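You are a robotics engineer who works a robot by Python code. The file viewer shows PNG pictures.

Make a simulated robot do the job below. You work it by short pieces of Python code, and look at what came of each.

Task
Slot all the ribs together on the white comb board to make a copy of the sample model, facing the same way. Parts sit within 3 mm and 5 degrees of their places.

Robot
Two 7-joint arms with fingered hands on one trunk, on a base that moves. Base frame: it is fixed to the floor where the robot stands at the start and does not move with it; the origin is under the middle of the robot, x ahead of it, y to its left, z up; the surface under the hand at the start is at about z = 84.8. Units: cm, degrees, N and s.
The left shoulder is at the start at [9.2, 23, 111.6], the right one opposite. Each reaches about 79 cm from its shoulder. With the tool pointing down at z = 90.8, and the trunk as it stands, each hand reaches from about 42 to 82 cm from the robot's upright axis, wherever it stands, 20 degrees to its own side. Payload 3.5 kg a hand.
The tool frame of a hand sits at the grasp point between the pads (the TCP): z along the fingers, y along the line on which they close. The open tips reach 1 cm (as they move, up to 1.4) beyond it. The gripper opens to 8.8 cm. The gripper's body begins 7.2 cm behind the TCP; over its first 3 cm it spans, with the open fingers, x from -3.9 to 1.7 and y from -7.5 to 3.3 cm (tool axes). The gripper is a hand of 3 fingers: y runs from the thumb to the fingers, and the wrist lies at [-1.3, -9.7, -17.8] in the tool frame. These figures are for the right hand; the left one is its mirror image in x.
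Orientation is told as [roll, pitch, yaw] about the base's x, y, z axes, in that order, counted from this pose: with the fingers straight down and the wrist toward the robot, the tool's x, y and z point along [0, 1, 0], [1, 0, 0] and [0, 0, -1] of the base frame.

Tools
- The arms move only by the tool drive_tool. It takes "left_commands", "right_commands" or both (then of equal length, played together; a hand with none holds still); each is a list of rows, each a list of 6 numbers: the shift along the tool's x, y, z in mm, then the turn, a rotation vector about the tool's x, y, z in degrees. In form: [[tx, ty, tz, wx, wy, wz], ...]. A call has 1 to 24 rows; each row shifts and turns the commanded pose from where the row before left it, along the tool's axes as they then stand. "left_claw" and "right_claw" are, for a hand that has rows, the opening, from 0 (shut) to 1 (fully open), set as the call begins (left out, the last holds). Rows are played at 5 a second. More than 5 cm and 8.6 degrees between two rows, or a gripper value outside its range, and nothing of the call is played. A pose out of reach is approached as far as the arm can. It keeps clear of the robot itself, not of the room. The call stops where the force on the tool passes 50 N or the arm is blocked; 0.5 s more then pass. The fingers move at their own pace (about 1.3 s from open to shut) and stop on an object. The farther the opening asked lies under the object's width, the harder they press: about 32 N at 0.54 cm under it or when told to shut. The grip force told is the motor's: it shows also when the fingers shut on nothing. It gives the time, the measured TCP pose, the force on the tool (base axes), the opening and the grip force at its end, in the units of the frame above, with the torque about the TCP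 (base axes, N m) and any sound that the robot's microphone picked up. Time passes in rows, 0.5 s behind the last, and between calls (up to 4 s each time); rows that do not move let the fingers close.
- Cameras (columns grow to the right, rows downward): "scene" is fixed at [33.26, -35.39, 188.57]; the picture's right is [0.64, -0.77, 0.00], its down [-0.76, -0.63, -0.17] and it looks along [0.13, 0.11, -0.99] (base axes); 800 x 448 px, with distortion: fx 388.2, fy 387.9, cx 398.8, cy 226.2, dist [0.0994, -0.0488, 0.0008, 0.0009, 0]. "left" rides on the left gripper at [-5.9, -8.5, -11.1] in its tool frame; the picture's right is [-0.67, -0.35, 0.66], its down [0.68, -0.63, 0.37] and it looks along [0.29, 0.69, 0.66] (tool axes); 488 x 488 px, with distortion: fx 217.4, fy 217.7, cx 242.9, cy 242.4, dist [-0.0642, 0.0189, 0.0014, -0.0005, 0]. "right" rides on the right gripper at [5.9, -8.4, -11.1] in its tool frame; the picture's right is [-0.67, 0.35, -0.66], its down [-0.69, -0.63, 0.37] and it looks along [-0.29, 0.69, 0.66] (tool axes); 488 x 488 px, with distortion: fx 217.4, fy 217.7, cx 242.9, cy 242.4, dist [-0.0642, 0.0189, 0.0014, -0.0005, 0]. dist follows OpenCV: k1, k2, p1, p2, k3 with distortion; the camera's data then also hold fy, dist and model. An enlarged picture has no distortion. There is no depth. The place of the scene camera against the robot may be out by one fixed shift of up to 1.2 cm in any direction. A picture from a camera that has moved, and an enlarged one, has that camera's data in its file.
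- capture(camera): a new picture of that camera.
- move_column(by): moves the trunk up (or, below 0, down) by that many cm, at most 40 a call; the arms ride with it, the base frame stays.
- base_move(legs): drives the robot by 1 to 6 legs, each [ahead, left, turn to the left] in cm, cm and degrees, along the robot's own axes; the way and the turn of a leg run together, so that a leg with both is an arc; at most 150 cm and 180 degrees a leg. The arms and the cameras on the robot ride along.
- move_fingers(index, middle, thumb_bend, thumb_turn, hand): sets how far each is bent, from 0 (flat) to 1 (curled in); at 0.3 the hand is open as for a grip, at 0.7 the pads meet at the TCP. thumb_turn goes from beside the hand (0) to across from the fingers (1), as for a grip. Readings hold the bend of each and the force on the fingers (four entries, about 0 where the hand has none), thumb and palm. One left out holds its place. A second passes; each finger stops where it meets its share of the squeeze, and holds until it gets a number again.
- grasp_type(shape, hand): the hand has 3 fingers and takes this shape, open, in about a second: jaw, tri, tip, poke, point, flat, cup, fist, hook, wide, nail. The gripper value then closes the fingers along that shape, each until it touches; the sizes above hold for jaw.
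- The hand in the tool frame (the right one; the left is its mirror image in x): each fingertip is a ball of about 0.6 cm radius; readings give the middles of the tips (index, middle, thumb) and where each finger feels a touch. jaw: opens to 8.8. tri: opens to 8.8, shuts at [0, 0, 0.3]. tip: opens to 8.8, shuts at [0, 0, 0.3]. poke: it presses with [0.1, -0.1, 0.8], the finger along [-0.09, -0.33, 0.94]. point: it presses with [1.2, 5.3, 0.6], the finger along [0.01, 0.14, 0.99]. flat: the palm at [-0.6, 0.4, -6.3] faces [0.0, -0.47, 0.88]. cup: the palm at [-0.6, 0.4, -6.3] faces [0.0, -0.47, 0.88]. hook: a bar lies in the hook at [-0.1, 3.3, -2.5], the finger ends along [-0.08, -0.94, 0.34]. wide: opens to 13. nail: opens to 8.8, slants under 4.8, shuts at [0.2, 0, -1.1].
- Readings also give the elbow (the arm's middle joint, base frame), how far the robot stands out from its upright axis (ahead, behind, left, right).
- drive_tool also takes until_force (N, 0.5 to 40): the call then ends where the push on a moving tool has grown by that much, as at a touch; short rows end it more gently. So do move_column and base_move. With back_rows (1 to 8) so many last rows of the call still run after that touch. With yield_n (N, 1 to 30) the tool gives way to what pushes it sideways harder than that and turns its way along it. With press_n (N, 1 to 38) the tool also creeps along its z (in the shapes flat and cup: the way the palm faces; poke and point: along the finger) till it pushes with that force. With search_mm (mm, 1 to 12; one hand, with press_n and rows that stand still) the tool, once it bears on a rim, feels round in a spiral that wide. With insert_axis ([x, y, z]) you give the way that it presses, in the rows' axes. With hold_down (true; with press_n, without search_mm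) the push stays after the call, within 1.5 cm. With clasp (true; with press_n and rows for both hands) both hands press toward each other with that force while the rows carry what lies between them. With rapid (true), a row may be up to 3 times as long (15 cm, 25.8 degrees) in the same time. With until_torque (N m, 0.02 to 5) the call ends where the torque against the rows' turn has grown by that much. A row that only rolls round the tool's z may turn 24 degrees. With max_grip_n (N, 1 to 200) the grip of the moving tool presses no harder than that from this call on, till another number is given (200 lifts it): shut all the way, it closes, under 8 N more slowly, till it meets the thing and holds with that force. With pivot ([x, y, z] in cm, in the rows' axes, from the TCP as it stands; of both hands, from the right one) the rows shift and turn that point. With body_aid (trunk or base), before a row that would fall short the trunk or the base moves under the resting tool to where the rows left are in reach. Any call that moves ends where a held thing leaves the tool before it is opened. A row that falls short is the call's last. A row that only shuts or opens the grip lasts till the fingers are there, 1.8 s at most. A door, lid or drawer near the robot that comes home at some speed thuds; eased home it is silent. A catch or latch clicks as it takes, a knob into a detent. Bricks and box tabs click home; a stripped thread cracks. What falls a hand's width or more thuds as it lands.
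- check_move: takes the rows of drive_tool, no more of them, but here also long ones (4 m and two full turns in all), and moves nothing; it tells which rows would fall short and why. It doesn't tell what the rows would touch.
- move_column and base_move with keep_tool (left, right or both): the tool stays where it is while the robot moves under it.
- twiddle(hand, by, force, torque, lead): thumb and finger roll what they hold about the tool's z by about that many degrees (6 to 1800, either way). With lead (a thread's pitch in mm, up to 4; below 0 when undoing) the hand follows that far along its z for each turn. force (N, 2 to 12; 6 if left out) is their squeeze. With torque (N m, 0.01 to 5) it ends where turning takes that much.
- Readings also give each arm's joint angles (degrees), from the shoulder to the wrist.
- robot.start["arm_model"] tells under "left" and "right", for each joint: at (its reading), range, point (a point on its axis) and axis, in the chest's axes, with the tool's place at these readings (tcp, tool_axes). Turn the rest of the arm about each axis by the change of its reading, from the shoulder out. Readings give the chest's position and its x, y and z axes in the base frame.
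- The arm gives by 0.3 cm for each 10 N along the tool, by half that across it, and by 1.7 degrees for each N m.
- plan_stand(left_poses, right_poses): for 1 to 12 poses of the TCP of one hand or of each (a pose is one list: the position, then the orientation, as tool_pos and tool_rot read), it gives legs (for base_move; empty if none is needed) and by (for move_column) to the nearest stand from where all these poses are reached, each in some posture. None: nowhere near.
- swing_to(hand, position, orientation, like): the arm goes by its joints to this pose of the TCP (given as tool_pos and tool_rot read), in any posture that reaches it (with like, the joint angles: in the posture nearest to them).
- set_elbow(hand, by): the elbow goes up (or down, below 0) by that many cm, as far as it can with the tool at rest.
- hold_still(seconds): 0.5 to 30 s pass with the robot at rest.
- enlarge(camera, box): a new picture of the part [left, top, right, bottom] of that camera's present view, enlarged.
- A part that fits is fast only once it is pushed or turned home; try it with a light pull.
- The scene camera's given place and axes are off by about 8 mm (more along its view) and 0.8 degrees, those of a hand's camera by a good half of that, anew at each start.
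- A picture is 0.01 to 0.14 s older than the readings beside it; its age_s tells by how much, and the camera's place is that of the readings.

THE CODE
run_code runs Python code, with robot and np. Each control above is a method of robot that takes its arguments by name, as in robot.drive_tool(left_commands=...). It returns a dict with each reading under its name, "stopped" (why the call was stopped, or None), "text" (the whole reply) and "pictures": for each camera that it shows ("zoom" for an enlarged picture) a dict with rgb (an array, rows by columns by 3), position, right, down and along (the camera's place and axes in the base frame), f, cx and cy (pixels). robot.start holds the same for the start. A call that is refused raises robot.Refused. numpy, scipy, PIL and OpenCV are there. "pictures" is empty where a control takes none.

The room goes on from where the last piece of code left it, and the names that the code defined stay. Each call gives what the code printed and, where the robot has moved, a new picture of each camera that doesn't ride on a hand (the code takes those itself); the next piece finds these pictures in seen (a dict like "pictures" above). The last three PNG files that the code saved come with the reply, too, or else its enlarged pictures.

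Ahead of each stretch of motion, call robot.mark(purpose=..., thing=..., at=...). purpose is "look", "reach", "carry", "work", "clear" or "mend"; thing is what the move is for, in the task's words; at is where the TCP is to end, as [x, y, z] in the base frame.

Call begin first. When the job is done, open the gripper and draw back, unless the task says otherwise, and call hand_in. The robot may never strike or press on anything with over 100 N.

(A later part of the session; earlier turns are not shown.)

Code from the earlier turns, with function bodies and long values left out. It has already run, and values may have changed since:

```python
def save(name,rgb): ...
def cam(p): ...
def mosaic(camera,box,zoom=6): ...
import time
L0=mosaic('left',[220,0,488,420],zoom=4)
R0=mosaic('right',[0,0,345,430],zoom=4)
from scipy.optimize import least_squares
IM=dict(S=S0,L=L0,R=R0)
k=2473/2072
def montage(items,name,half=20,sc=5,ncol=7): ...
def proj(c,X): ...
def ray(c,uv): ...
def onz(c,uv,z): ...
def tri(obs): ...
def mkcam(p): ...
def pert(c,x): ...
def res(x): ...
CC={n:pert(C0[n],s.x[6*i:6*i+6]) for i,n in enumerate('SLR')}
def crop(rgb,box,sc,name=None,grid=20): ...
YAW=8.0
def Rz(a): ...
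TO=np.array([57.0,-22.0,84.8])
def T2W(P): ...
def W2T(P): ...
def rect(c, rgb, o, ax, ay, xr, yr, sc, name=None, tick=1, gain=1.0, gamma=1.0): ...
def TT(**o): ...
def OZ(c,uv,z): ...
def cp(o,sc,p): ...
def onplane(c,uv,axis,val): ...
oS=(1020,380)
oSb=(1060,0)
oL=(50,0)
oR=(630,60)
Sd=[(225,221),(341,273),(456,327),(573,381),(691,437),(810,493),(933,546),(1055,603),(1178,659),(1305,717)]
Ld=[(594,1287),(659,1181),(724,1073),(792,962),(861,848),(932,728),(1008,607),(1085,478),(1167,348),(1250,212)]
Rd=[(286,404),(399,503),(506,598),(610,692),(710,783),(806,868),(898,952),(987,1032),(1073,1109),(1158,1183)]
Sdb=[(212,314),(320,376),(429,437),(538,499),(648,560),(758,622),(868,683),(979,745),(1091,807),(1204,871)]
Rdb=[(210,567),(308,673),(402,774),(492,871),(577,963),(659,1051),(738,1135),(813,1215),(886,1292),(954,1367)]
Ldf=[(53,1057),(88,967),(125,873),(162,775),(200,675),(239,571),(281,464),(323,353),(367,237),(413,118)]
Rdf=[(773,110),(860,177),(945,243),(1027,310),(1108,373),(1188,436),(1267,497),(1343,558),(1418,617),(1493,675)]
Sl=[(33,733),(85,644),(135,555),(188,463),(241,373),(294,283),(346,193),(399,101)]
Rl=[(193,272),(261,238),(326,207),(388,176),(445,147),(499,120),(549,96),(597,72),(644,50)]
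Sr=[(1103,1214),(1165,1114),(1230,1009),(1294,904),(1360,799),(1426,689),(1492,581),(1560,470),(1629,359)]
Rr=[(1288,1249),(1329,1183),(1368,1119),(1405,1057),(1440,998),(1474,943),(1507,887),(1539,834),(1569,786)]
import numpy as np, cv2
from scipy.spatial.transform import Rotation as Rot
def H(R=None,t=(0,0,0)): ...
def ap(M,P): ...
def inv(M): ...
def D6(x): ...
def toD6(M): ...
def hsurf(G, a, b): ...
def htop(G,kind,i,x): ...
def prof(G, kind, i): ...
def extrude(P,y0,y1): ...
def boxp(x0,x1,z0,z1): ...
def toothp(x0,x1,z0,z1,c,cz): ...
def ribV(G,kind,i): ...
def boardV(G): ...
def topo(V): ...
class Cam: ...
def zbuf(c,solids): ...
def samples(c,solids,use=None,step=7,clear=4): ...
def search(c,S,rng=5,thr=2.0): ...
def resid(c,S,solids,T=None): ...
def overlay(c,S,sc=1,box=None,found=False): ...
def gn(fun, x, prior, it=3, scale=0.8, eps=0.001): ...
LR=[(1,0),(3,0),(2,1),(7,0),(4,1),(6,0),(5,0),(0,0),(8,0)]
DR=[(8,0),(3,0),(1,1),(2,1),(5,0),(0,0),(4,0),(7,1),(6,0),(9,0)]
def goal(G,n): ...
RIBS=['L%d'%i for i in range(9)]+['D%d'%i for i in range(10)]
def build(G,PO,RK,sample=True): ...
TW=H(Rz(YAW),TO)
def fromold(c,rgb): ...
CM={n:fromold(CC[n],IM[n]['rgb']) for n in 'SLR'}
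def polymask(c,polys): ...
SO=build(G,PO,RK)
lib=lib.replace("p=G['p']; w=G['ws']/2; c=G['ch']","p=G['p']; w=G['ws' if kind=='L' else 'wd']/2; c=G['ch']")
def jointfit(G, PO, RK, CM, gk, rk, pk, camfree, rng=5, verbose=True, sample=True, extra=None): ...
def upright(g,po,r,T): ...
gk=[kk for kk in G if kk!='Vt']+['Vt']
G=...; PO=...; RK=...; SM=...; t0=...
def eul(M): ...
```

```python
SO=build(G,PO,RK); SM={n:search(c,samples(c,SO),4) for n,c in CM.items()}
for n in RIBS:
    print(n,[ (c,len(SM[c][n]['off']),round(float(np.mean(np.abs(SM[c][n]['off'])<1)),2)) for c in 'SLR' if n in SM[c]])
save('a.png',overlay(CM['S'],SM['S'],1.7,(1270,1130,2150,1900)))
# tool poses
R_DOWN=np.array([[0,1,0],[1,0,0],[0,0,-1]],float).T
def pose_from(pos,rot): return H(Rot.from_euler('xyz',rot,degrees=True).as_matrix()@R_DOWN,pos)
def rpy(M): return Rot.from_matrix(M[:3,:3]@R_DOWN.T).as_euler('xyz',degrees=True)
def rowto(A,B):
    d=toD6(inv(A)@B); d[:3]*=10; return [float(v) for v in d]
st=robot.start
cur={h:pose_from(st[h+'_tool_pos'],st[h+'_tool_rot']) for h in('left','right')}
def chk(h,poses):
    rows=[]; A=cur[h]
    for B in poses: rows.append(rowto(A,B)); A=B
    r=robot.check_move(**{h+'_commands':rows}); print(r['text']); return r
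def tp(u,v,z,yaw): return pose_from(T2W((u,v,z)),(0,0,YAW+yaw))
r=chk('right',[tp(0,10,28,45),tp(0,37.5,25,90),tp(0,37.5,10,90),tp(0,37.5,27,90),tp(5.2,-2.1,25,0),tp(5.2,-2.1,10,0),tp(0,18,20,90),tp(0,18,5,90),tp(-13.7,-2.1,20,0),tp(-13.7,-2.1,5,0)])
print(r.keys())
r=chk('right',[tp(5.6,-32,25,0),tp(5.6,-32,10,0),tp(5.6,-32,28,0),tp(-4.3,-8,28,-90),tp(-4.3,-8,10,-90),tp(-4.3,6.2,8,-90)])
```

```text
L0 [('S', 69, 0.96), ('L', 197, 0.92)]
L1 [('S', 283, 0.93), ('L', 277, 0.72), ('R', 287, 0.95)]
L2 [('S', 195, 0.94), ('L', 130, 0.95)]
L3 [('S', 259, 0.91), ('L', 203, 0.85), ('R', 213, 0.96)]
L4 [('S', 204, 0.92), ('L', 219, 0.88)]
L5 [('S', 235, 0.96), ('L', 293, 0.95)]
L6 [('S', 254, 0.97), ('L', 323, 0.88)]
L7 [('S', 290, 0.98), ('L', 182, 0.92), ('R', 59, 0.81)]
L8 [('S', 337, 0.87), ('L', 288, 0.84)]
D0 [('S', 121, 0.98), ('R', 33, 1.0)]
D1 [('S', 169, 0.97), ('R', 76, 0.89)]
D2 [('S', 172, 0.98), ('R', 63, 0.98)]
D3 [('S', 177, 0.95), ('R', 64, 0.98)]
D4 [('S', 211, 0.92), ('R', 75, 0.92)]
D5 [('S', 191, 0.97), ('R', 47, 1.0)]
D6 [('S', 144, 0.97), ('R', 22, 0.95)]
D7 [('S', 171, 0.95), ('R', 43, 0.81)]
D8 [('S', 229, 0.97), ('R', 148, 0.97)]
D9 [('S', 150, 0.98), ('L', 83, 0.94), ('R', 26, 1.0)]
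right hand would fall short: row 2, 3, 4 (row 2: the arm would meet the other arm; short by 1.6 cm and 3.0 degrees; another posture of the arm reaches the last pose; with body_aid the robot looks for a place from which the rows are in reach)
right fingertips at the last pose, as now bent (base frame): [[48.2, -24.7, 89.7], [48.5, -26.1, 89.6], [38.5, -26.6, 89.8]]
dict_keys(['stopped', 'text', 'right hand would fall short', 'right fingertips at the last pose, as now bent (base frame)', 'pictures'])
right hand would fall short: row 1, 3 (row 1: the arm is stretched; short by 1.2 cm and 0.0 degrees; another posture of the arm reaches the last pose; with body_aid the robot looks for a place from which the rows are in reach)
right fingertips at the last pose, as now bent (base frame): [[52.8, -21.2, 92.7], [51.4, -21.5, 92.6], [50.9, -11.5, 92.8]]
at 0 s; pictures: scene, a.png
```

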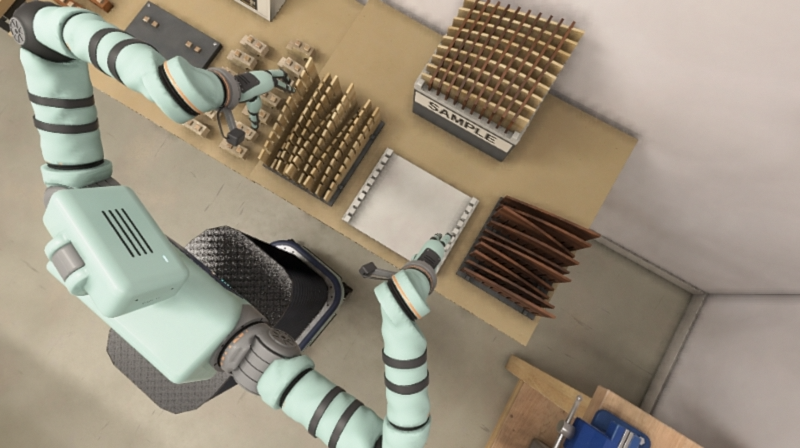

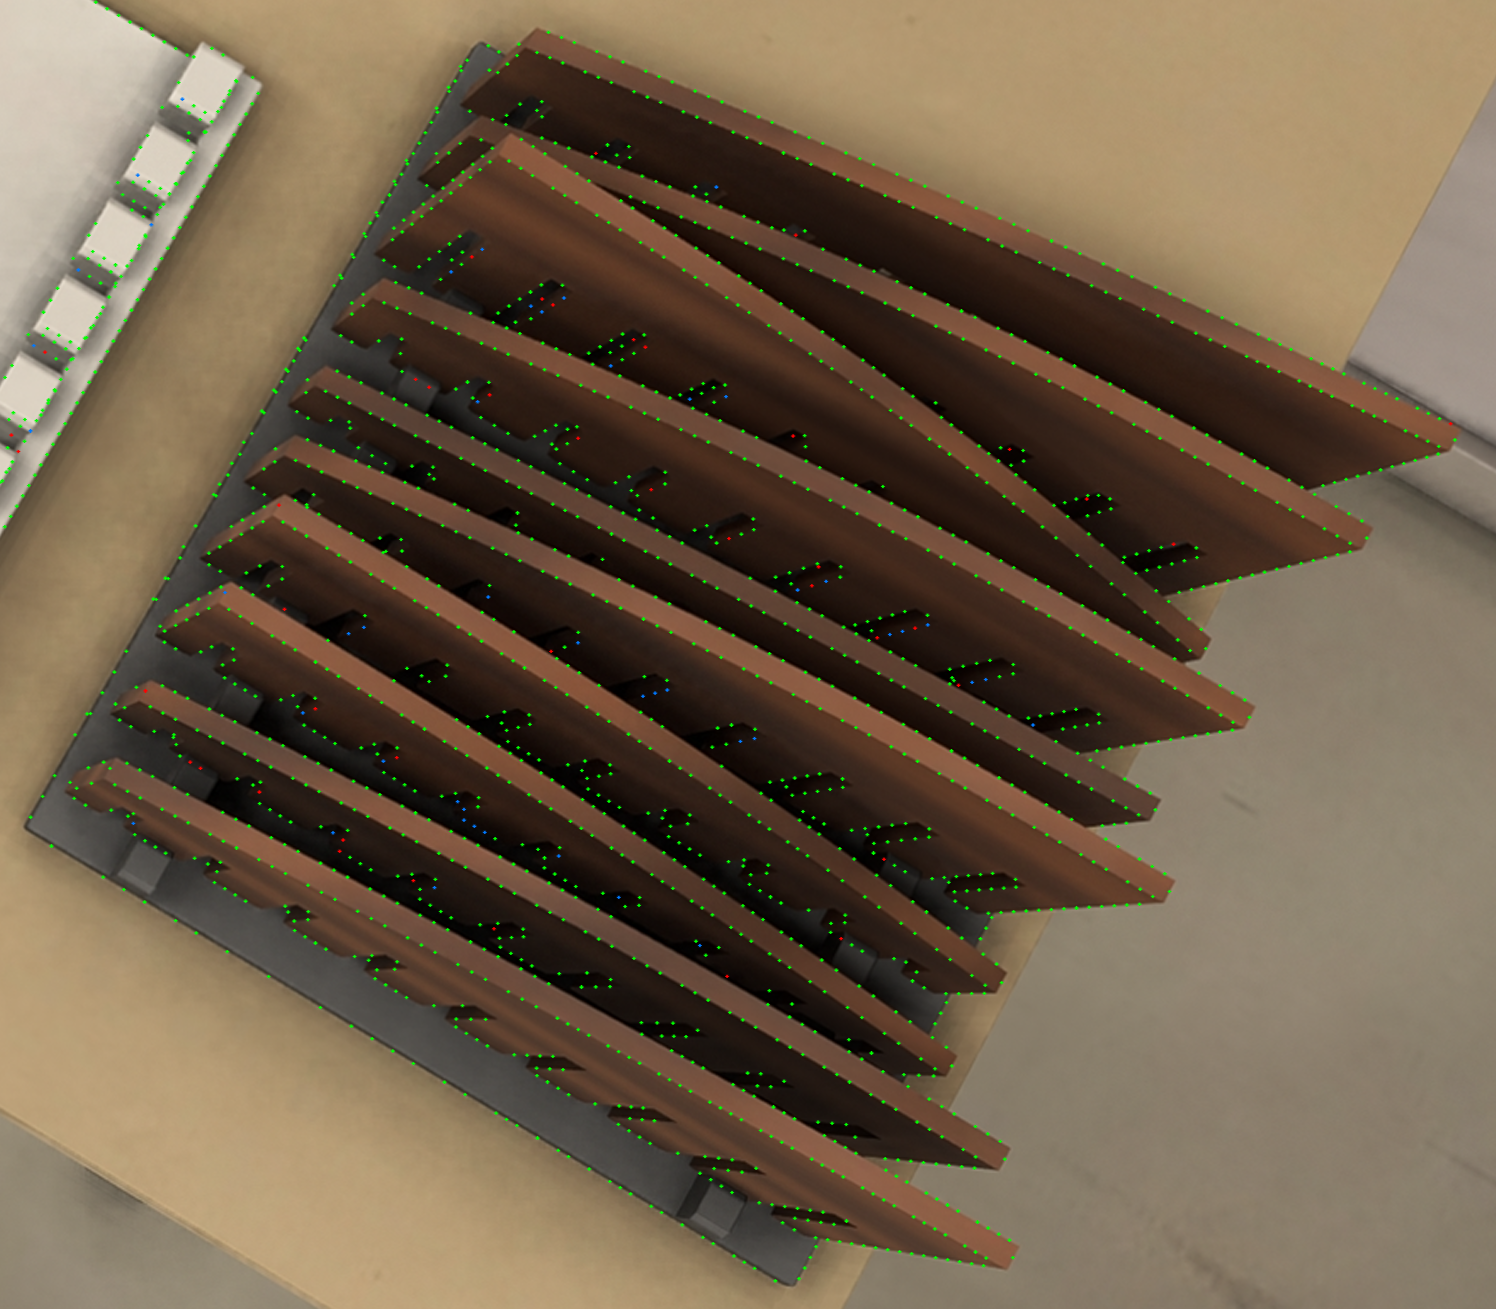

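```python
AM=robot.start['arm_model']
def chestT(st): return H(np.array(st['chest axes']).T,st['chest position'])
def fk(h,q,CT,pts=False):
    m=AM[h]; M=np.eye(4); P=[]
    for a0,p,ax,a in zip(m['at'],m['point'],m['axis'],q):
        P.append(ap(CT@M,p)); ax=np.array(ax)/np.linalg.norm(ax); R=Rot.from_rotvec(ax*np.radians(a-a0)).as_matrix(); M=M@H(R,np.array(p)-R@p)
    u,s_,vt=np.linalg.svd(np.array(m['tool_axes']).T)
    T=CT@M@H(u@vt,m['tcp'])
    return (T,np.array(P)) if pts else T
def ik(h,T,q0,CT,w=0.002):
    lo,hi=np.array(AM[h]['range']).T
    f=lambda q:np.r_[toD6(inv(T)@fk(h,q,CT))*[1,1,1,.3,.3,.3],w*(q-q0)]
    r=least_squares(f,np.clip(q0,lo+1,hi-1),bounds=(lo,hi)); return r.x,np.linalg.norm(r.fun[:6])
CT0=chestT(robot.start)
def lerp(A,B,t):
    d=Rot.from_matrix(A[:3,:3].T@B[:3,:3]).as_rotvec()
    return H(A[:3,:3]@Rot.from_rotvec(d*t).as_matrix(),A[:3,3]*(1-t)+B[:3,3]*t)
def track(h,poses,CT=CT0,q=None,A=None):
    q=np.array(robot.start[h+'_joint angles']) if q is None else q; A=cur[h] if A is None else A
    for B in poses:
        for t in np.linspace(0,1,7)[1:]: q,e=ik(h,lerp(A,B,t),q,CT)
        print(W2T(B[:3,3]),round(rpy(B)[2]-YAW),'q',np.round(q),'err %.2f'%e,'elbow',fk(h,q,CT,True)[1][3]); A=B
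track('right',[tp(0,37.5,25,90),tp(0,37.5,10,90),tp(5.2,-2.1,25,0),tp(5.2,-2.1,10,0),tp(0,28,22,-90),tp(0,28,8,-90),tp(-13.7,-2.1,5,0),tp(10.4,-32,10,0),tp(10.4,-32,24,0),tp(-4.3,-12.8,26,90),tp(5.6,-32,10,0),tp(-4.3,-8,28,-90),tp(-4.3,6.2,8,-90)])
print()
track('left',[tp(0,28,22,-90),tp(0,28,8,-90),tp(-4.3,-2.1,22,0),tp(-4.3,-2.1,9,0)])
r=chk('left',[tp(0,28,22,-90),tp(0,28,8,-90),tp(0,28,22,-90),tp(-4.3,12,22,-45)])
```

```text
[-0.  37.5 25. ] 90 q [-57. 147.  90. 112. 141. -23. -33.] err 18.65 elbow [ 26.86 -40.46 123.38]
[-0.  37.5 10. ] 90 q [-66. 147.  83. 118. 128. -14. -37.] err 20.72 elbow [ 27.8  -41.36 120.27]
[ 5.2 -2.1 25. ] 0 q [-60. 147.  90.  78. 115. -73.  51.] err 0.96 elbow [ 27.21 -40.72 122.45]
[ 5.2 -2.1 10. ] 0 q [-66. 147.  73.  88.  97. -46.  57.] err 1.34 elbow [ 27.83 -41.55 119.84]
[-0. 28. 22.] -90 q [-51. 147.  90. 114. 120. -81. 172.] err 20.85 elbow [ 26.07 -40.   125.06]
[-0. 28.  8.] -90 q [-66. 147.  86. 119. 104. -69. 172.] err 22.10 elbow [ 27.78 -41.29 120.44]
[-13.7  -2.1   5. ] 0 q [-66. 124.  67. 132.  69. -55.  88.] err 0.00 elbow [ 18.35 -49.28 119.53]
[ 10.4 -32.   10. ] 0 q [-66. 147.  43.  49. 164. -29. -23.] err 6.53 elbow [ 27.55 -42.46 118.67]
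[ 10.4 -32.   24. ] 0 q [-66. 147.  68.  32. 150. -55. -11.] err 5.96 elbow [ 27.83 -41.68 119.61]
[ -4.3 -12.8  26. ] 90 q [ -66.  140.   97.   62.  164. -111.  -42.] err 5.11 elbow [ 24.99 -43.95 121.14]
[  5.6 -32.   10. ] 0 q [-66. 147.  42.  47. 164. -38. -19.] err 3.62 elbow [ 27.53 -42.49 118.65]
[-4.3 -8.  28. ] -90 q [ -52.  147.   87.   84.  143. -145.  172.] err 2.14 elbow [ 26.15 -40.04 124.91]
[-4.3  6.2  8. ] -90 q [-66. 147.  82. 110. 115. -99. 172.] err 8.46 elbow [ 27.81 -41.36 120.25]

[-0. 28. 22.] -90 q [  92.   47.  -43.   87.  133. -100.   10.] err 0.00 elbow [ 37.18  35.59 111.51]
[-0. 28.  8.] -90 q [ 74.  44. -43.  93. 116. -89.   1.] err 0.00 elbow [ 35.54  36.8  102.43]
[-4.3 -2.1 22. ] 0 q [ 134.  -19.  -70.   11.  103. -101.   98.] err 0.85 elbow [ 26.28  -0.83 118.13]
[-4.3 -2.1  9. ] 0 q [122. -22. -87.  18. 103. -91. 104.] err 0.00 elbow [ 28.05  -0.4  112.13]
every row is in reach
left fingertips at the last pose, as now bent (base frame): [[54.5, -13.9, 106.8], [55.5, -12.9, 106.7], [46.9, -7.6, 106.9]]
at 0 s; pictures: scene
```

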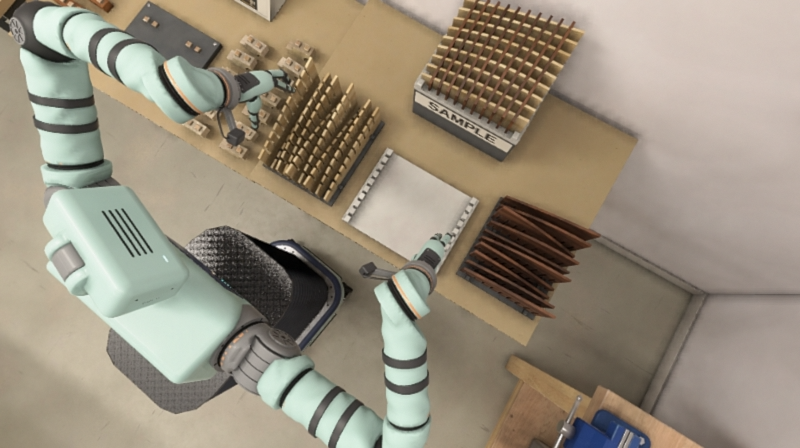

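```python
def ik(h,T,q0,CT,w=0.003,wc=0.02):
    lo,hi=np.array(AM[h]['range']).T; mid=(lo+hi)/2; hr=(hi-lo)/2
    f=lambda q:np.r_[toD6(inv(T)@fk(h,q,CT))*[1,1,1,.3,.3,.3],w*(q-q0),wc*10*((q-mid)/hr)**3]
    r=least_squares(f,np.clip(q0,lo+1,hi-1),bounds=(lo,hi)); return r.x,np.linalg.norm(r.fun[:6])
q,e=ik('right',cur['right'],np.array([80,70,-40,119,124,-97,70.]),CT0); print(q,e,fk('right',q,CT0,True)[1][3])
track('right',[tp(0,37.5,25,90),tp(0,37.5,10,90),tp(5.2,-2.1,25,0),tp(5.2,-2.1,10,0),tp(0,28,22,-90),tp(0,28,8,-90),tp(-13.7,-2.1,5,0),tp(10.4,-32,10,0),tp(10.4,-32,24,0),tp(-4.3,-12.8,26,90),tp(5.6,-32,10,0),tp(-4.3,-8,28,-90),tp(-4.3,6.2,8,-90)],q=q)
print(robot.plan_stand(right_poses=[list(T2W(p[:3]))+[0,0,YAW+p[3]] for p in [(0,37.5,25,90),(0,37.5,10,90),(0,18,5,90),(5.2,-2.1,25,0),(-13.7,-2.1,5,0),(0,28,22,-90),(0,28,8,-90)]])['text'])
print(robot.plan_stand(right_poses=[list(T2W(p[:3]))+[0,0,YAW+p[3]] for p in [(10.4,-32,10,0),(10.4,-32,24,0),(-11,-32,8,0),(-4.3,-12.8,26,90),(-4.3,8.6,8,90),(-4.3,6.2,8,-90),(-4.3,6.2,24,-90)]])['text'])
S1=mosaic('scene',[190,50,310,160]); save('a.png',S1['rgb'])
```

```text
[  37.7    92.52   13.41  120.01  125.24 -113.37   77.17] 0.007204103793253199 [ 15.72 -52.83 112.55]
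[-0.  37.5 25. ] 90 q [ 109.    9.  -35.   48.  125. -110.    0.] err 0.01 elbow [ 38.05 -13.97 114.48]
[-0.  37.5 10. ] 90 q [ 90.   9. -43.  61. 112. -95.  -8.] err 0.00 elbow [ 38.41 -16.8  104.62]
[ 5.2 -2.1 25. ] 0 q [  95.   65.  -49.   86.  106. -101.   64.] err 0.00 elbow [ 32.52 -42.07 115.5 ]
[ 5.2 -2.1 10. ] 0 q [ 78.  66. -54.  95.  88. -81.  64.] err 0.00 elbow [ 31.15 -44.26 109.06]
[-0. 28. 22.] -90 q [ 144.   10. -118.   55.  164. -120.  172.] err 3.18 elbow [ 31.09  -9.72 127.87]
[-0. 28.  8.] -90 q [ 134.   -1. -129.   53.  164. -107.  172.] err 1.33 elbow [ 32.82  -6.56 121.09]
[-13.7  -2.1   5. ] 0 q [ 97.  97. -97. 140.  67. -61.  90.] err 0.00 elbow [ 19.31 -50.79 117.94]
[ 10.4 -32.   10. ] 0 q [ 90.  55. -62.  11. 123. -67. -20.] err 1.81 elbow [ 35.4  -38.7  111.15]
[ 10.4 -32.   24. ] 0 q [105.  59. -72.  11. 127. -77. -12.] err 3.06 elbow [ 34.65 -38.15 118.08]
[ -4.3 -12.8  26. ] 90 q [ 112.   48.  -41.    2.  164. -164.  -26.] err 5.45 elbow [ 36.13 -32.65 121.43]
[  5.6 -32.   10. ] 0 q [ 91.  54. -27.   2.  95. -79. -24.] err 0.51 elbow [ 35.34 -38.55 113.18]
[-4.3 -8.  28. ] -90 q [ 126.   23.  137.    9.  -88. -164.  140.] err 8.73 elbow [ 37.51 -23.04 122.27]
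[-4.3  6.2  8. ] -90 q [ 141.  -23.  147.   86. -118.  -78.   91.] err 3.71 elbow [ 27.9   -0.33 119.12]
legs: [[7.5, 15.0, 0.0]]
by: 10.0
legs: [[15.0, -15.0, 0.0]]
by: 10.0
at 0 s; pictures: scene, a.png
```

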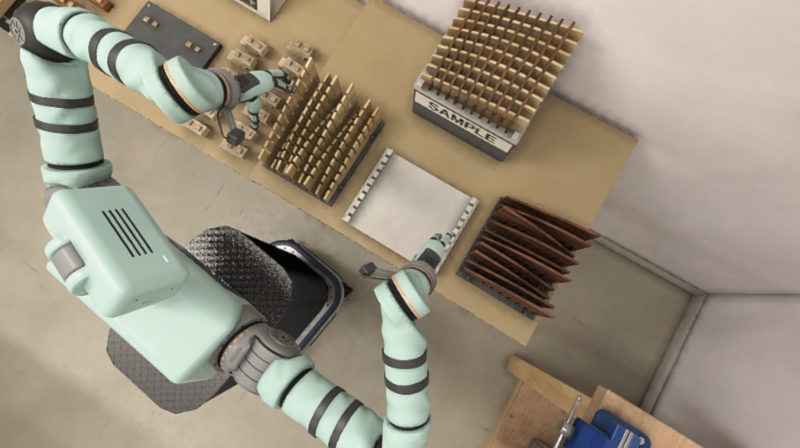

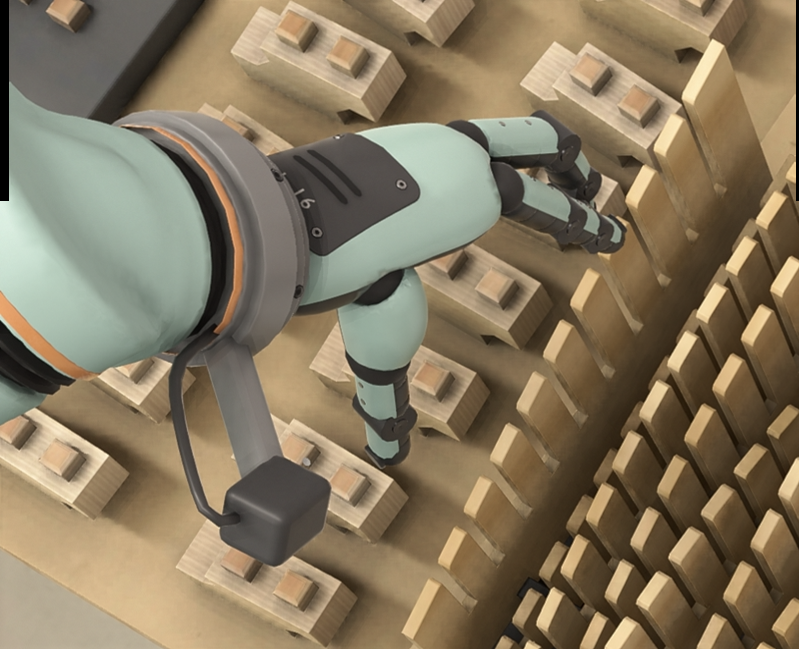

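```python
def chk2(lp,rp):
    out={}
    n=max(len(lp),len(rp))
    for h,poses in(('left',lp),('right',rp)):
        rows=[]; A=cur[h]
        for B in poses: rows.append(rowto(A,B)); A=B
        out[h+'_commands']=rows+[[0.]*6]*(n-len(rows))
    r=robot.check_move(**out); print(r['text']); return r
RP=tp(-14,-30,28,0); LP=tp(-8,52,30,-45)
chk2([tp(0,28,22,-90),tp(0,28,8,-90),tp(0,28,20,-90),tp(-4.3,-2.1,20,0),tp(-4.3,-2.1,13,0),tp(-4.3,-2.1,9,0),tp(-4.3,-2.1,14,0),tp(0,23,16,-90),tp(0,23,7,-90),tp(0,23,17,-90),tp(-9,-2.1,17,0),tp(-9,-2.1,7,0)],[RP])
chk2([LP],[cur['right'],tp(0,37.5,18,90),tp(0,37.5,10,90),tp(0,37.5,25,90),tp(5.2,-2.1,22,0),tp(5.2,-2.1,10,0),tp(0,35,10,90),tp(0,35,5,90),tp(0,35,10,90),tp(-13.7,-2.1,12,0),tp(-13.7,-2.1,5,0)])
print(onz(CC['S'],np.array([520,1430.])*k,20),onz(CC['S'],np.array([260,1190.])*k,20),onz(CC['S'],np.array([260,1400.])*k,70))
for n in RIBS:
    xs=np.linspace(-1,1,2001)*(G['Ll'] if n[0]=='L' else G['Ld']); hh=htop(G,n[0],int(n[1:]),xs)
    print(n,'com %.2f area %.0f'%((xs*hh).sum()/hh.sum(),hh.mean()*2*xs[-1]),np.array([htop(G,n[0],int(n[1:]),x) for x in(-4.74,-2.37,0,2.37,4.74)]))
```

```text
left hand would fall short: row 4, 5, 6, 7, 8, 11, 12 (row 4: the arm would meet the robot's body; short by 4.5 cm and 13.0 degrees; no clear posture reaches the last pose from here; it does with the base 0.0 cm ahead and -10.0 to the left; it does with the tool turned by [-15.0, -2.0, 0.0] degrees about the base axes; with body_aid the robot looks for a place from which the rows are in reach)
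left fingertips at the last pose, as now bent (base frame): [[53.2, -25.0, 91.8], [53.1, -23.6, 91.7], [43.3, -25.9, 91.9]]
right fingertips at the last pose, as now bent (base frame): [[51.8, -52.4, 112.7], [52.1, -53.8, 112.6], [42.0, -54.3, 112.8]]
every row is in reach
left fingertips at the last pose, as now bent (base frame): [[45.3, 25.2, 114.7], [46.3, 26.2, 114.6], [37.7, 31.6, 114.8]]
right fingertips at the last pose, as now bent (base frame): [[48.2, -24.7, 89.7], [48.5, -26.1, 89.6], [38.5, -26.6, 89.8]]
[ 21.08 -17.2   20.  ] [22.44 13.67 20.  ] [16.39 -9.52 70.  ]
L0 com 1.71 area 151 [4.9  5.3  5.68 6.03 6.35]
L1 com 1.57 area 179 [6.02 6.52 6.96 7.31 7.6 ]
L2 com 1.49 area 206 [7.03 7.63 8.11 8.48 8.75]
L3 com 1.44 area 229 [7.9  8.56 9.09 9.48 9.75]
L4 com 1.42 area 249 [ 8.57  9.28  9.85 10.27 10.56]
L5 com 1.43 area 265 [ 9.05  9.78 10.38 10.84 11.18]
L6 com 1.45 area 276 [ 9.35 10.08 10.7  11.21 11.61]
L7 com 1.49 area 285 [ 9.49 10.2  10.84 11.4  11.88]
L8 com 1.54 area 292 [ 9.52 10.2  10.85 11.46 12.05]
D0 com 1.35 area 132 [5.17 5.78 6.31 6.76 7.14]
D1 com 1.27 area 149 [5.97 6.69 7.29 7.75 8.08]
D2 com 1.22 area 165 [6.7  7.52 8.18 8.65 8.95]
D3 com 1.19 area 180 [7.35 8.25 8.95 9.44 9.73]
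D4 com 1.18 area 193 [ 7.89  8.84  9.59 10.11 10.41]
D5 com 1.17 area 203 [ 8.32  9.31 10.08 10.64 10.97]
D6 com 1.18 area 212 [ 8.64  9.64 10.44 11.03 11.43]
D7 com 1.20 area 219 [ 8.85  9.84 10.66 11.3  11.77]
D8 com 1.22 area 225 [ 8.98  9.93 10.77 11.46 12.03]
D9 com 1.25 area 229 [ 9.03  9.95 10.78 11.54 12.23]
at 0 s; pictures: scene
```

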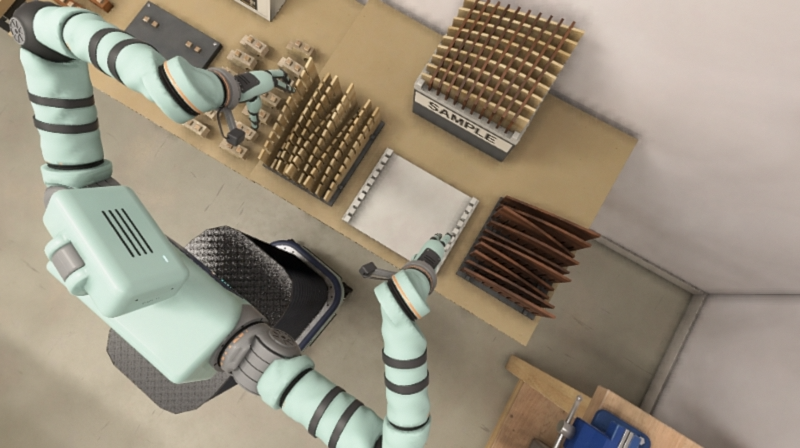

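```python
def PS(l=None,r=None):
    f=lambda L:[[float(x) for x in T2W(p[:3])]+[0,0,YAW+p[3]] for p in L]
    kw={}
    if l: kw['left_poses']=f(l)
    if r: kw['right_poses']=f(r)
    print(robot.plan_stand(**kw)['text'].replace('\n',' '))
Lp=[(-1.3,28,9,-90),(-1.3,28,19,-90),(-4.3,-3.4,20,0),(-4.3,-3.4,10,0),(-1.3,23.3,7,-90),(-9,-3.4,18,0),(-9,-3.4,8,0)]
Dn=[(10.4,-33.4,11,0),(10.4,-33.4,24,0),(-11,-33.4,11,0),(-3.1,-12.8,26,90),(-3.1,8.6,8,90)]
Dr=[(5.6,-31,11,0),(-3.1,-8,27,-90),(-3.1,-8,12,-90),(-3.1,6.2,20,-90),(-3.1,6.2,9,-90)]
PS(l=Lp); PS(r=Dn); PS(r=Dr); PS(r=Dn+Dr); PS(l=Lp,r=Dn+Dr)
PS(r=[(1,28,9,90),(-4.3,-3.4,20,180),(-4.3,-3.4,10,180),(-9,-3.4,8,180)])
chk2([LP],[cur['right'],tp(-1.3,28,18,90),tp(-1.3,28,9,90),tp(-1.3,28,19,90),tp(-4.3,-3.4,20,179),tp(-4.3,-3.4,10,180),tp(-4.3,-3.4,16,180),tp(-1.3,23,15,90),tp(-9,-3.4,18,179),tp(-9,-3.4,8,180)])
q0=np.array([95,65,-49,86,106,-101,64.])
for dx,dy,hd,dz in[(0,0,0,0),(0,0,0,10)]:
    CT=H(Rz(hd),(dx,dy,dz))@CT0; print('stand',dx,dy,hd,dz)
    track('right',[tp(-1.3,28,9,90),tp(-4.3,-3.4,20,179),tp(-4.3,-3.4,10,180),tp(-9,-3.4,18,179),tp(-9,-3.4,8,180)],CT=CT,q=q0,A=tp(5,-2,25,0))
```

```text
legs: [[7.5, -15.0, 0.0]] by: 0.0
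legs: [[15.0, -15.0, 0.0]] by: 0.0
legs: [[7.5, -7.5, 0.0], [0.0, 0.0, 15.0]] by: 0.0
legs: [[15.0, -15.0, 0.0]] by: 0.0
legs: [[15.0, -15.0, 0.0]] by: 0.0
legs: [[7.5, 0.0, 0.0], [0.0, 0.0, 15.0]] by: 0.0
right hand would fall short: row 5, 6, 7, 8, 9, 10 (row 5: joint 5 at its end (1 is at the shoulder); short by 20.1 cm and 58.0 degrees; another posture of the arm reaches the last pose; with body_aid the robot looks for a place from which the rows are in reach)
left fingertips at the last pose, as now bent (base frame): [[45.3, 25.2, 114.7], [46.3, 26.2, 114.6], [37.7, 31.6, 114.8]]
right fingertips at the last pose, as now bent (base frame): [[43.5, -27.7, 92.7], [43.2, -26.4, 92.6], [53.2, -25.9, 92.8]]
stand 0 0 0 0
[-1.3 28.   9. ] 90 q [ 83.  26. -46.  79. 119. -95.  -7.] err 0.00 elbow [ 38.62 -26.31 103.07]
[-4.3 -3.4 20. ] -181 q [ 121.   66. -100.   85.  164. -126. -104.] err 7.02 elbow [ 31.52 -39.38 123.66]
[-4.3 -3.4 10. ] -180 q [ 105.   59.  -93.   78.  164. -130. -103.] err 3.65 elbow [ 34.68 -38.54 117.06]
[-9.  -3.4 18. ] -181 q [ 127.   71. -109.   97.  164. -118. -106.] err 6.06 elbow [ 29.18 -41.15 125.08]
[-9.  -3.4  8. ] -180 q [ 107.   65.  -99.   90.  164. -123. -104.] err 2.50 elbow [ 33.01 -40.59 118.09]
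stand 0 0 0 10
[-1.3 28.   9. ] 90 q [ 74.  24. -50.  76. 110. -85. -18.] err 0.00 elbow [ 36.93 -26.39 108.03]
[-4.3 -3.4 20. ] -181 q [ 105.   60.  -92.   78.  164. -130. -102.] err 3.69 elbow [ 34.65 -38.67 126.88]
[-4.3 -3.4 10. ] -180 q [  90.   49.  -83.   63.  164. -141. -101.] err 0.58 elbow [ 36.88 -35.83 118.91]
[-9.  -3.4 18. ] -181 q [ 107.   65.  -98.   90.  164. -123. -103.] err 2.54 elbow [ 32.95 -40.74 127.92]
[-9.  -3.4  8. ] -180 q [  91.   56.  -91.   77.  161. -127. -105.] err 0.00 elbow [ 35.33 -38.83 120.24]
at 0 s; pictures: scene
```

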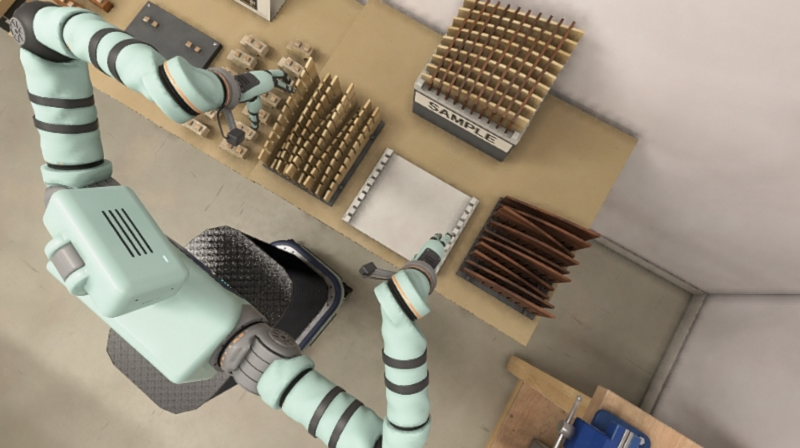

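```python
ST=dict(robot.start); LOG=[]
def upd(r):
    for kk,v in r.items():
        if kk not in('pictures',): ST[kk]=v
    return r
def tool(h): return pose_from(ST[h+'_tool_pos'],ST[h+'_tool_rot'])      # base frame
def p6(M,ref=None):
    v=np.r_[M[:3,3],rpy(M)]
    if ref is not None: v[5]+=360*np.round((ref[5]-v[5])/360)
    return v
def pathfn(W,blend):
    P=[p6(W[0])]
    for M in W[1:]: P.append(p6(M,P[-1]))
    pts=[P[0]]
    for i in range(1,len(P)-1):
        b=blend[i-1] if hasattr(blend,'__len__') else blend
        la=np.linalg.norm((P[i]-P[i-1])[:3])+1e-6; lb=np.linalg.norm((P[i+1]-P[i])[:3])+1e-6
        ba,bb=b if hasattr(b,'__len__') else (b,b)
        a=P[i]+(P[i-1]-P[i])*min(ba/la,0.5 if i>1 else 0.95); c=P[i]+(P[i+1]-P[i])*min(bb/lb,0.5 if i<len(P)-2 else 0.95)
        pts+=list(np.linspace(pts[-1],a,20)[1:])+[(1-t)**2*a+2*t*(1-t)*P[i]+t*t*c for t in np.linspace(0,1,20)[1:]]
    pts+=list(np.linspace(pts[-1],P[-1],20)[1:]); return np.array(pts)
def mkrows(W,blend=4,v=4.2,w=7.8,n=None,ramp=(2.0,2.5)):
    pts=pathfn(W,blend); d=np.diff(pts,axis=0)
    s=np.r_[0,np.cumsum(np.maximum(np.linalg.norm(d[:,:3],axis=1)/v,np.linalg.norm(d[:,3:],axis=1)/w)+1e-9)]
    if n is None: n=max(2,int(np.ceil(s[-1]+(ramp[0]+ramp[1])/2)))
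    t=np.arange(n)+0.5; sp=np.minimum(1,np.minimum((t+.15)/ramp[0],(n-t+.15)/ramp[1])); S=np.r_[0,np.cumsum(sp)]/sp.sum()*s[-1]
    Q=np.stack([np.interp(S,s,pts[:,j]) for j in range(6)],1); Ms=[pose_from(q[:3],q[3:]) for q in Q]
    return [rowto(a,b) for a,b in zip(Ms,Ms[1:])]
def brief(h,r=None):
    M=inv(TW)@tool(h)
    print(h,'T',p6(M),'F',ST[h+'_ft_force'],'M',ST[h+'_moment'],'w',ST[h+'_width'],'g',ST[h+'_gripper_force'],'q',np.round(ST[h+'_joint angles']).astype(int),'| stop:',ST.get('stopped'),'| t',ST['clock'])
def drive(**kw):
    r=upd(robot.drive_tool(**kw)); LOG.append(r['text'])
    for kk in r:
        if 'sound' in kk or 'short' in kk or 'heard' in kk: print('!!',kk,r[kk])
    return r
def TP(u,v,z,yaw): return TW@pose_from((u,v,z),(0,0,yaw))
def mark(p,t,M): robot.mark(purpose=p,thing=t,at=[round(float(x),2) for x in M[:3,3]])
tgt=TP(-0.32+2.17,37.5,15.5,90)
rr=mkrows([tool('right'),TP(0,30,24,80),tgt],blend=8); print(len(rr))
lr=mkrows([tool('left'),TP(-7,60,29,-70)],n=12)+[[0.]*6]*(len(rr)-12)
print(robot.check_move(left_commands=lr,right_commands=rr)['text'])
```

```text
16
every row is in reach
left fingertips at the last pose, as now bent (base frame): [[43.5, 32.0, 113.7], [44.7, 32.6, 113.6], [39.3, 41.0, 113.8]]
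right fingertips at the last pose, as now bent (base frame): [[52.2, 20.2, 100.2], [53.5, 20.5, 100.1], [54.0, 10.5, 100.3]]
at 0 s; pictures: scene
```

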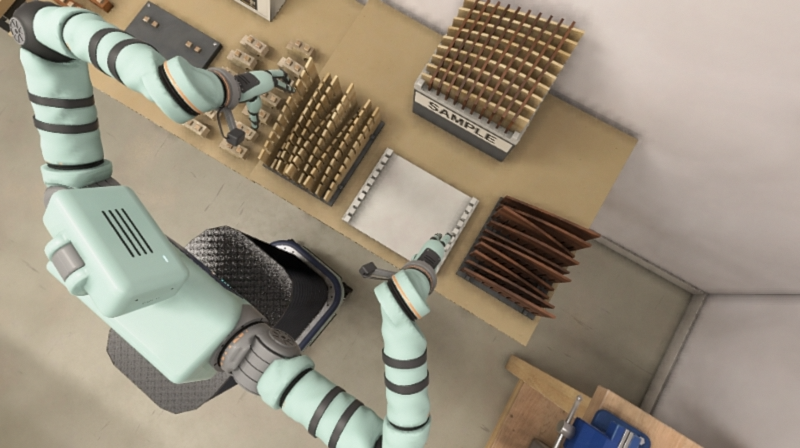

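```python
READ0=dict(left=(tool('left'),L0),right=(tool('right'),R0))
mark('reach','light rib 9 (tallest)',tgt)
r=drive(left_commands=lr,right_commands=rr,right_claw=0.18); print(r['text'])
brief('right'); brief('left')
def mosaic2(camera,box=None,zoom=3,ov=0.94):
    W,Hh=(800,448) if camera=='scene' else (488,488)
    box=box or [0,0,W,Hh]
    nx=max(1,int(np.ceil((box[2]-box[0])/(W/zoom)-0.02))); ny=max(1,int(np.ceil((box[3]-box[1])/(Hh/zoom)-0.02)))
    ex=np.linspace(box[0],box[2],nx+1); ey=np.linspace(box[1],box[3],ny+1); tiles=[]
    for j in range(ny):
        for i in range(nx):
            b=[max(0,int(ex[i])-4),max(0,int(ey[j])-4),min(W,int(ex[i+1])+4),min(Hh,int(ey[j+1])+4)]
            tiles.append(robot.enlarge(camera=camera,box=b)['pictures']['zoom'])
    f=(388.2 if camera=='scene' else 217.4)*zoom
    x0=min((-t['cx'])/t['f'] for t in tiles); x1=max((t['rgb'].shape[1]-t['cx'])/t['f'] for t in tiles)
    y0=min((-t['cy'])/t['f'] for t in tiles); y1=max((t['rgb'].shape[0]-t['cy'])/t['f'] for t in tiles)
    w,h=int((x1-x0)*f),int((y1-y0)*f); cx,cy=-x0*f,-y0*f
    acc=np.zeros((h,w,3),np.float32); ws=np.zeros((h,w),np.float32)
    for t in tiles:
        s=f/t['f']; M=np.array([[s,0,cx-s*t['cx']],[0,s,cy-s*t['cy']]]); hh,ww=t['rgb'].shape[:2]
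        wt=np.minimum.outer(np.minimum(np.arange(hh)+1,hh-np.arange(hh)),np.minimum(np.arange(ww)+1,ww-np.arange(ww))).astype(np.float32)**2
        a=cv2.warpAffine(t['rgb'].astype(np.float32),M,(w,h),flags=cv2.INTER_CUBIC,borderMode=cv2.BORDER_REPLICATE); b=cv2.warpAffine(wt,M,(w,h))
        acc+=a*b[...,None]; ws+=b
    out=dict(tiles[0]); out.update(rgb=np.clip(acc/np.maximum(ws,1e-6)[...,None],0,255).astype(np.uint8),f=f,cx=cx,cy=cy)
    return out
t0=time.time(); R1=mosaic2('right'); L1=mosaic2('left'); print(time.time()-t0)
save('a.png',R1['rgb']); save('b.png',L1['rgb'])
```

```text
clock: 5.3
left_tool_pos: [41.56, 36.5, 113.88]
left_tool_rot: [-0.2, -0.2, -62.0]
left_ft_force: [0.0, -0.3, 0.5]
left_moment: [-0.03, 0.02, 0.01]
left_width: 8.77
left_gripper_force: 0.0
left_shape: jaw
left_bend: [0.3, 0.3, 0.3, 0.97]
left_finger forces: [0.1, 0.0, 0.0, 0.1, 0.0, 0.0]
left_fingertips: [[-0.46, 4.89, 0.24], [0.9, 4.98, 0.3], [0.08, -5.03, 0.16]]
left_joint angles: [47.3, 90.9, 8.3, 98.4, 164.0, -121.4, 15.4]
left_elbow: [17.68, 52.48, 112.73]
right_tool_pos: [53.3, 15.55, 100.39]
right_tool_rot: [0.1, 0.2, 98.0]
right_ft_force: [-0.2, -0.3, 0.8]
right_moment: [0.01, 0.01, -0.01]
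right_width: 1.67
right_gripper_force: 0.1
right_shape: jaw
right_bend: [0.63, 0.63, 0.62, 1.0]
right_finger forces: [0.0, 0.1, 0.1, 0.0, 0.0, 0.0]
right_fingertips: [[0.54, 1.34, 0.34], [-0.91, 1.38, 0.38], [0.01, -1.53, 0.26]]
right_joint angles: [96.1, 4.7, -31.4, 52.6, 111.4, -106.5, -5.0]
right_elbow: [37.89, -14.22, 107.41]
left joints allow a turn about the tool's z of: [0.0, -150.0]
right joints allow a turn about the tool's z of: [130.0, -20.0]
trunk travel left (down, up): [-17.5, 28.0]
robot x, y, heading: [-0.14, -0.08, -0.1]
stands out: [61.4, 23.0, 59.1, 30.9]
chest position: [3.5, 0.2, 109.64]
chest axes: [[0.9783, -0.0004, -0.2072], [0.0, 1.0, -0.0019], [0.2072, 0.0019, 0.9783]]
right T [ 1.56 37.7  15.59  0.1   0.2  90.  ] F [-0.2, -0.3, 0.8] M [0.01, 0.01, -0.01] w 1.67 g 0.1 q [  96    5  -31   53  111 -106   -5] | stop: None | t 5.3
left T [ -7.15  60.08  29.08  -0.2   -0.2  -70.  ] F [0.0, -0.3, 0.5] M [-0.03, 0.02, 0.01] w 8.77 g 0.0 q [  47   91    8   98  164 -121   15] | stop: None | t 5.3
24.638046741485596
at 5 s; pictures: scene, a.png, b.png
```

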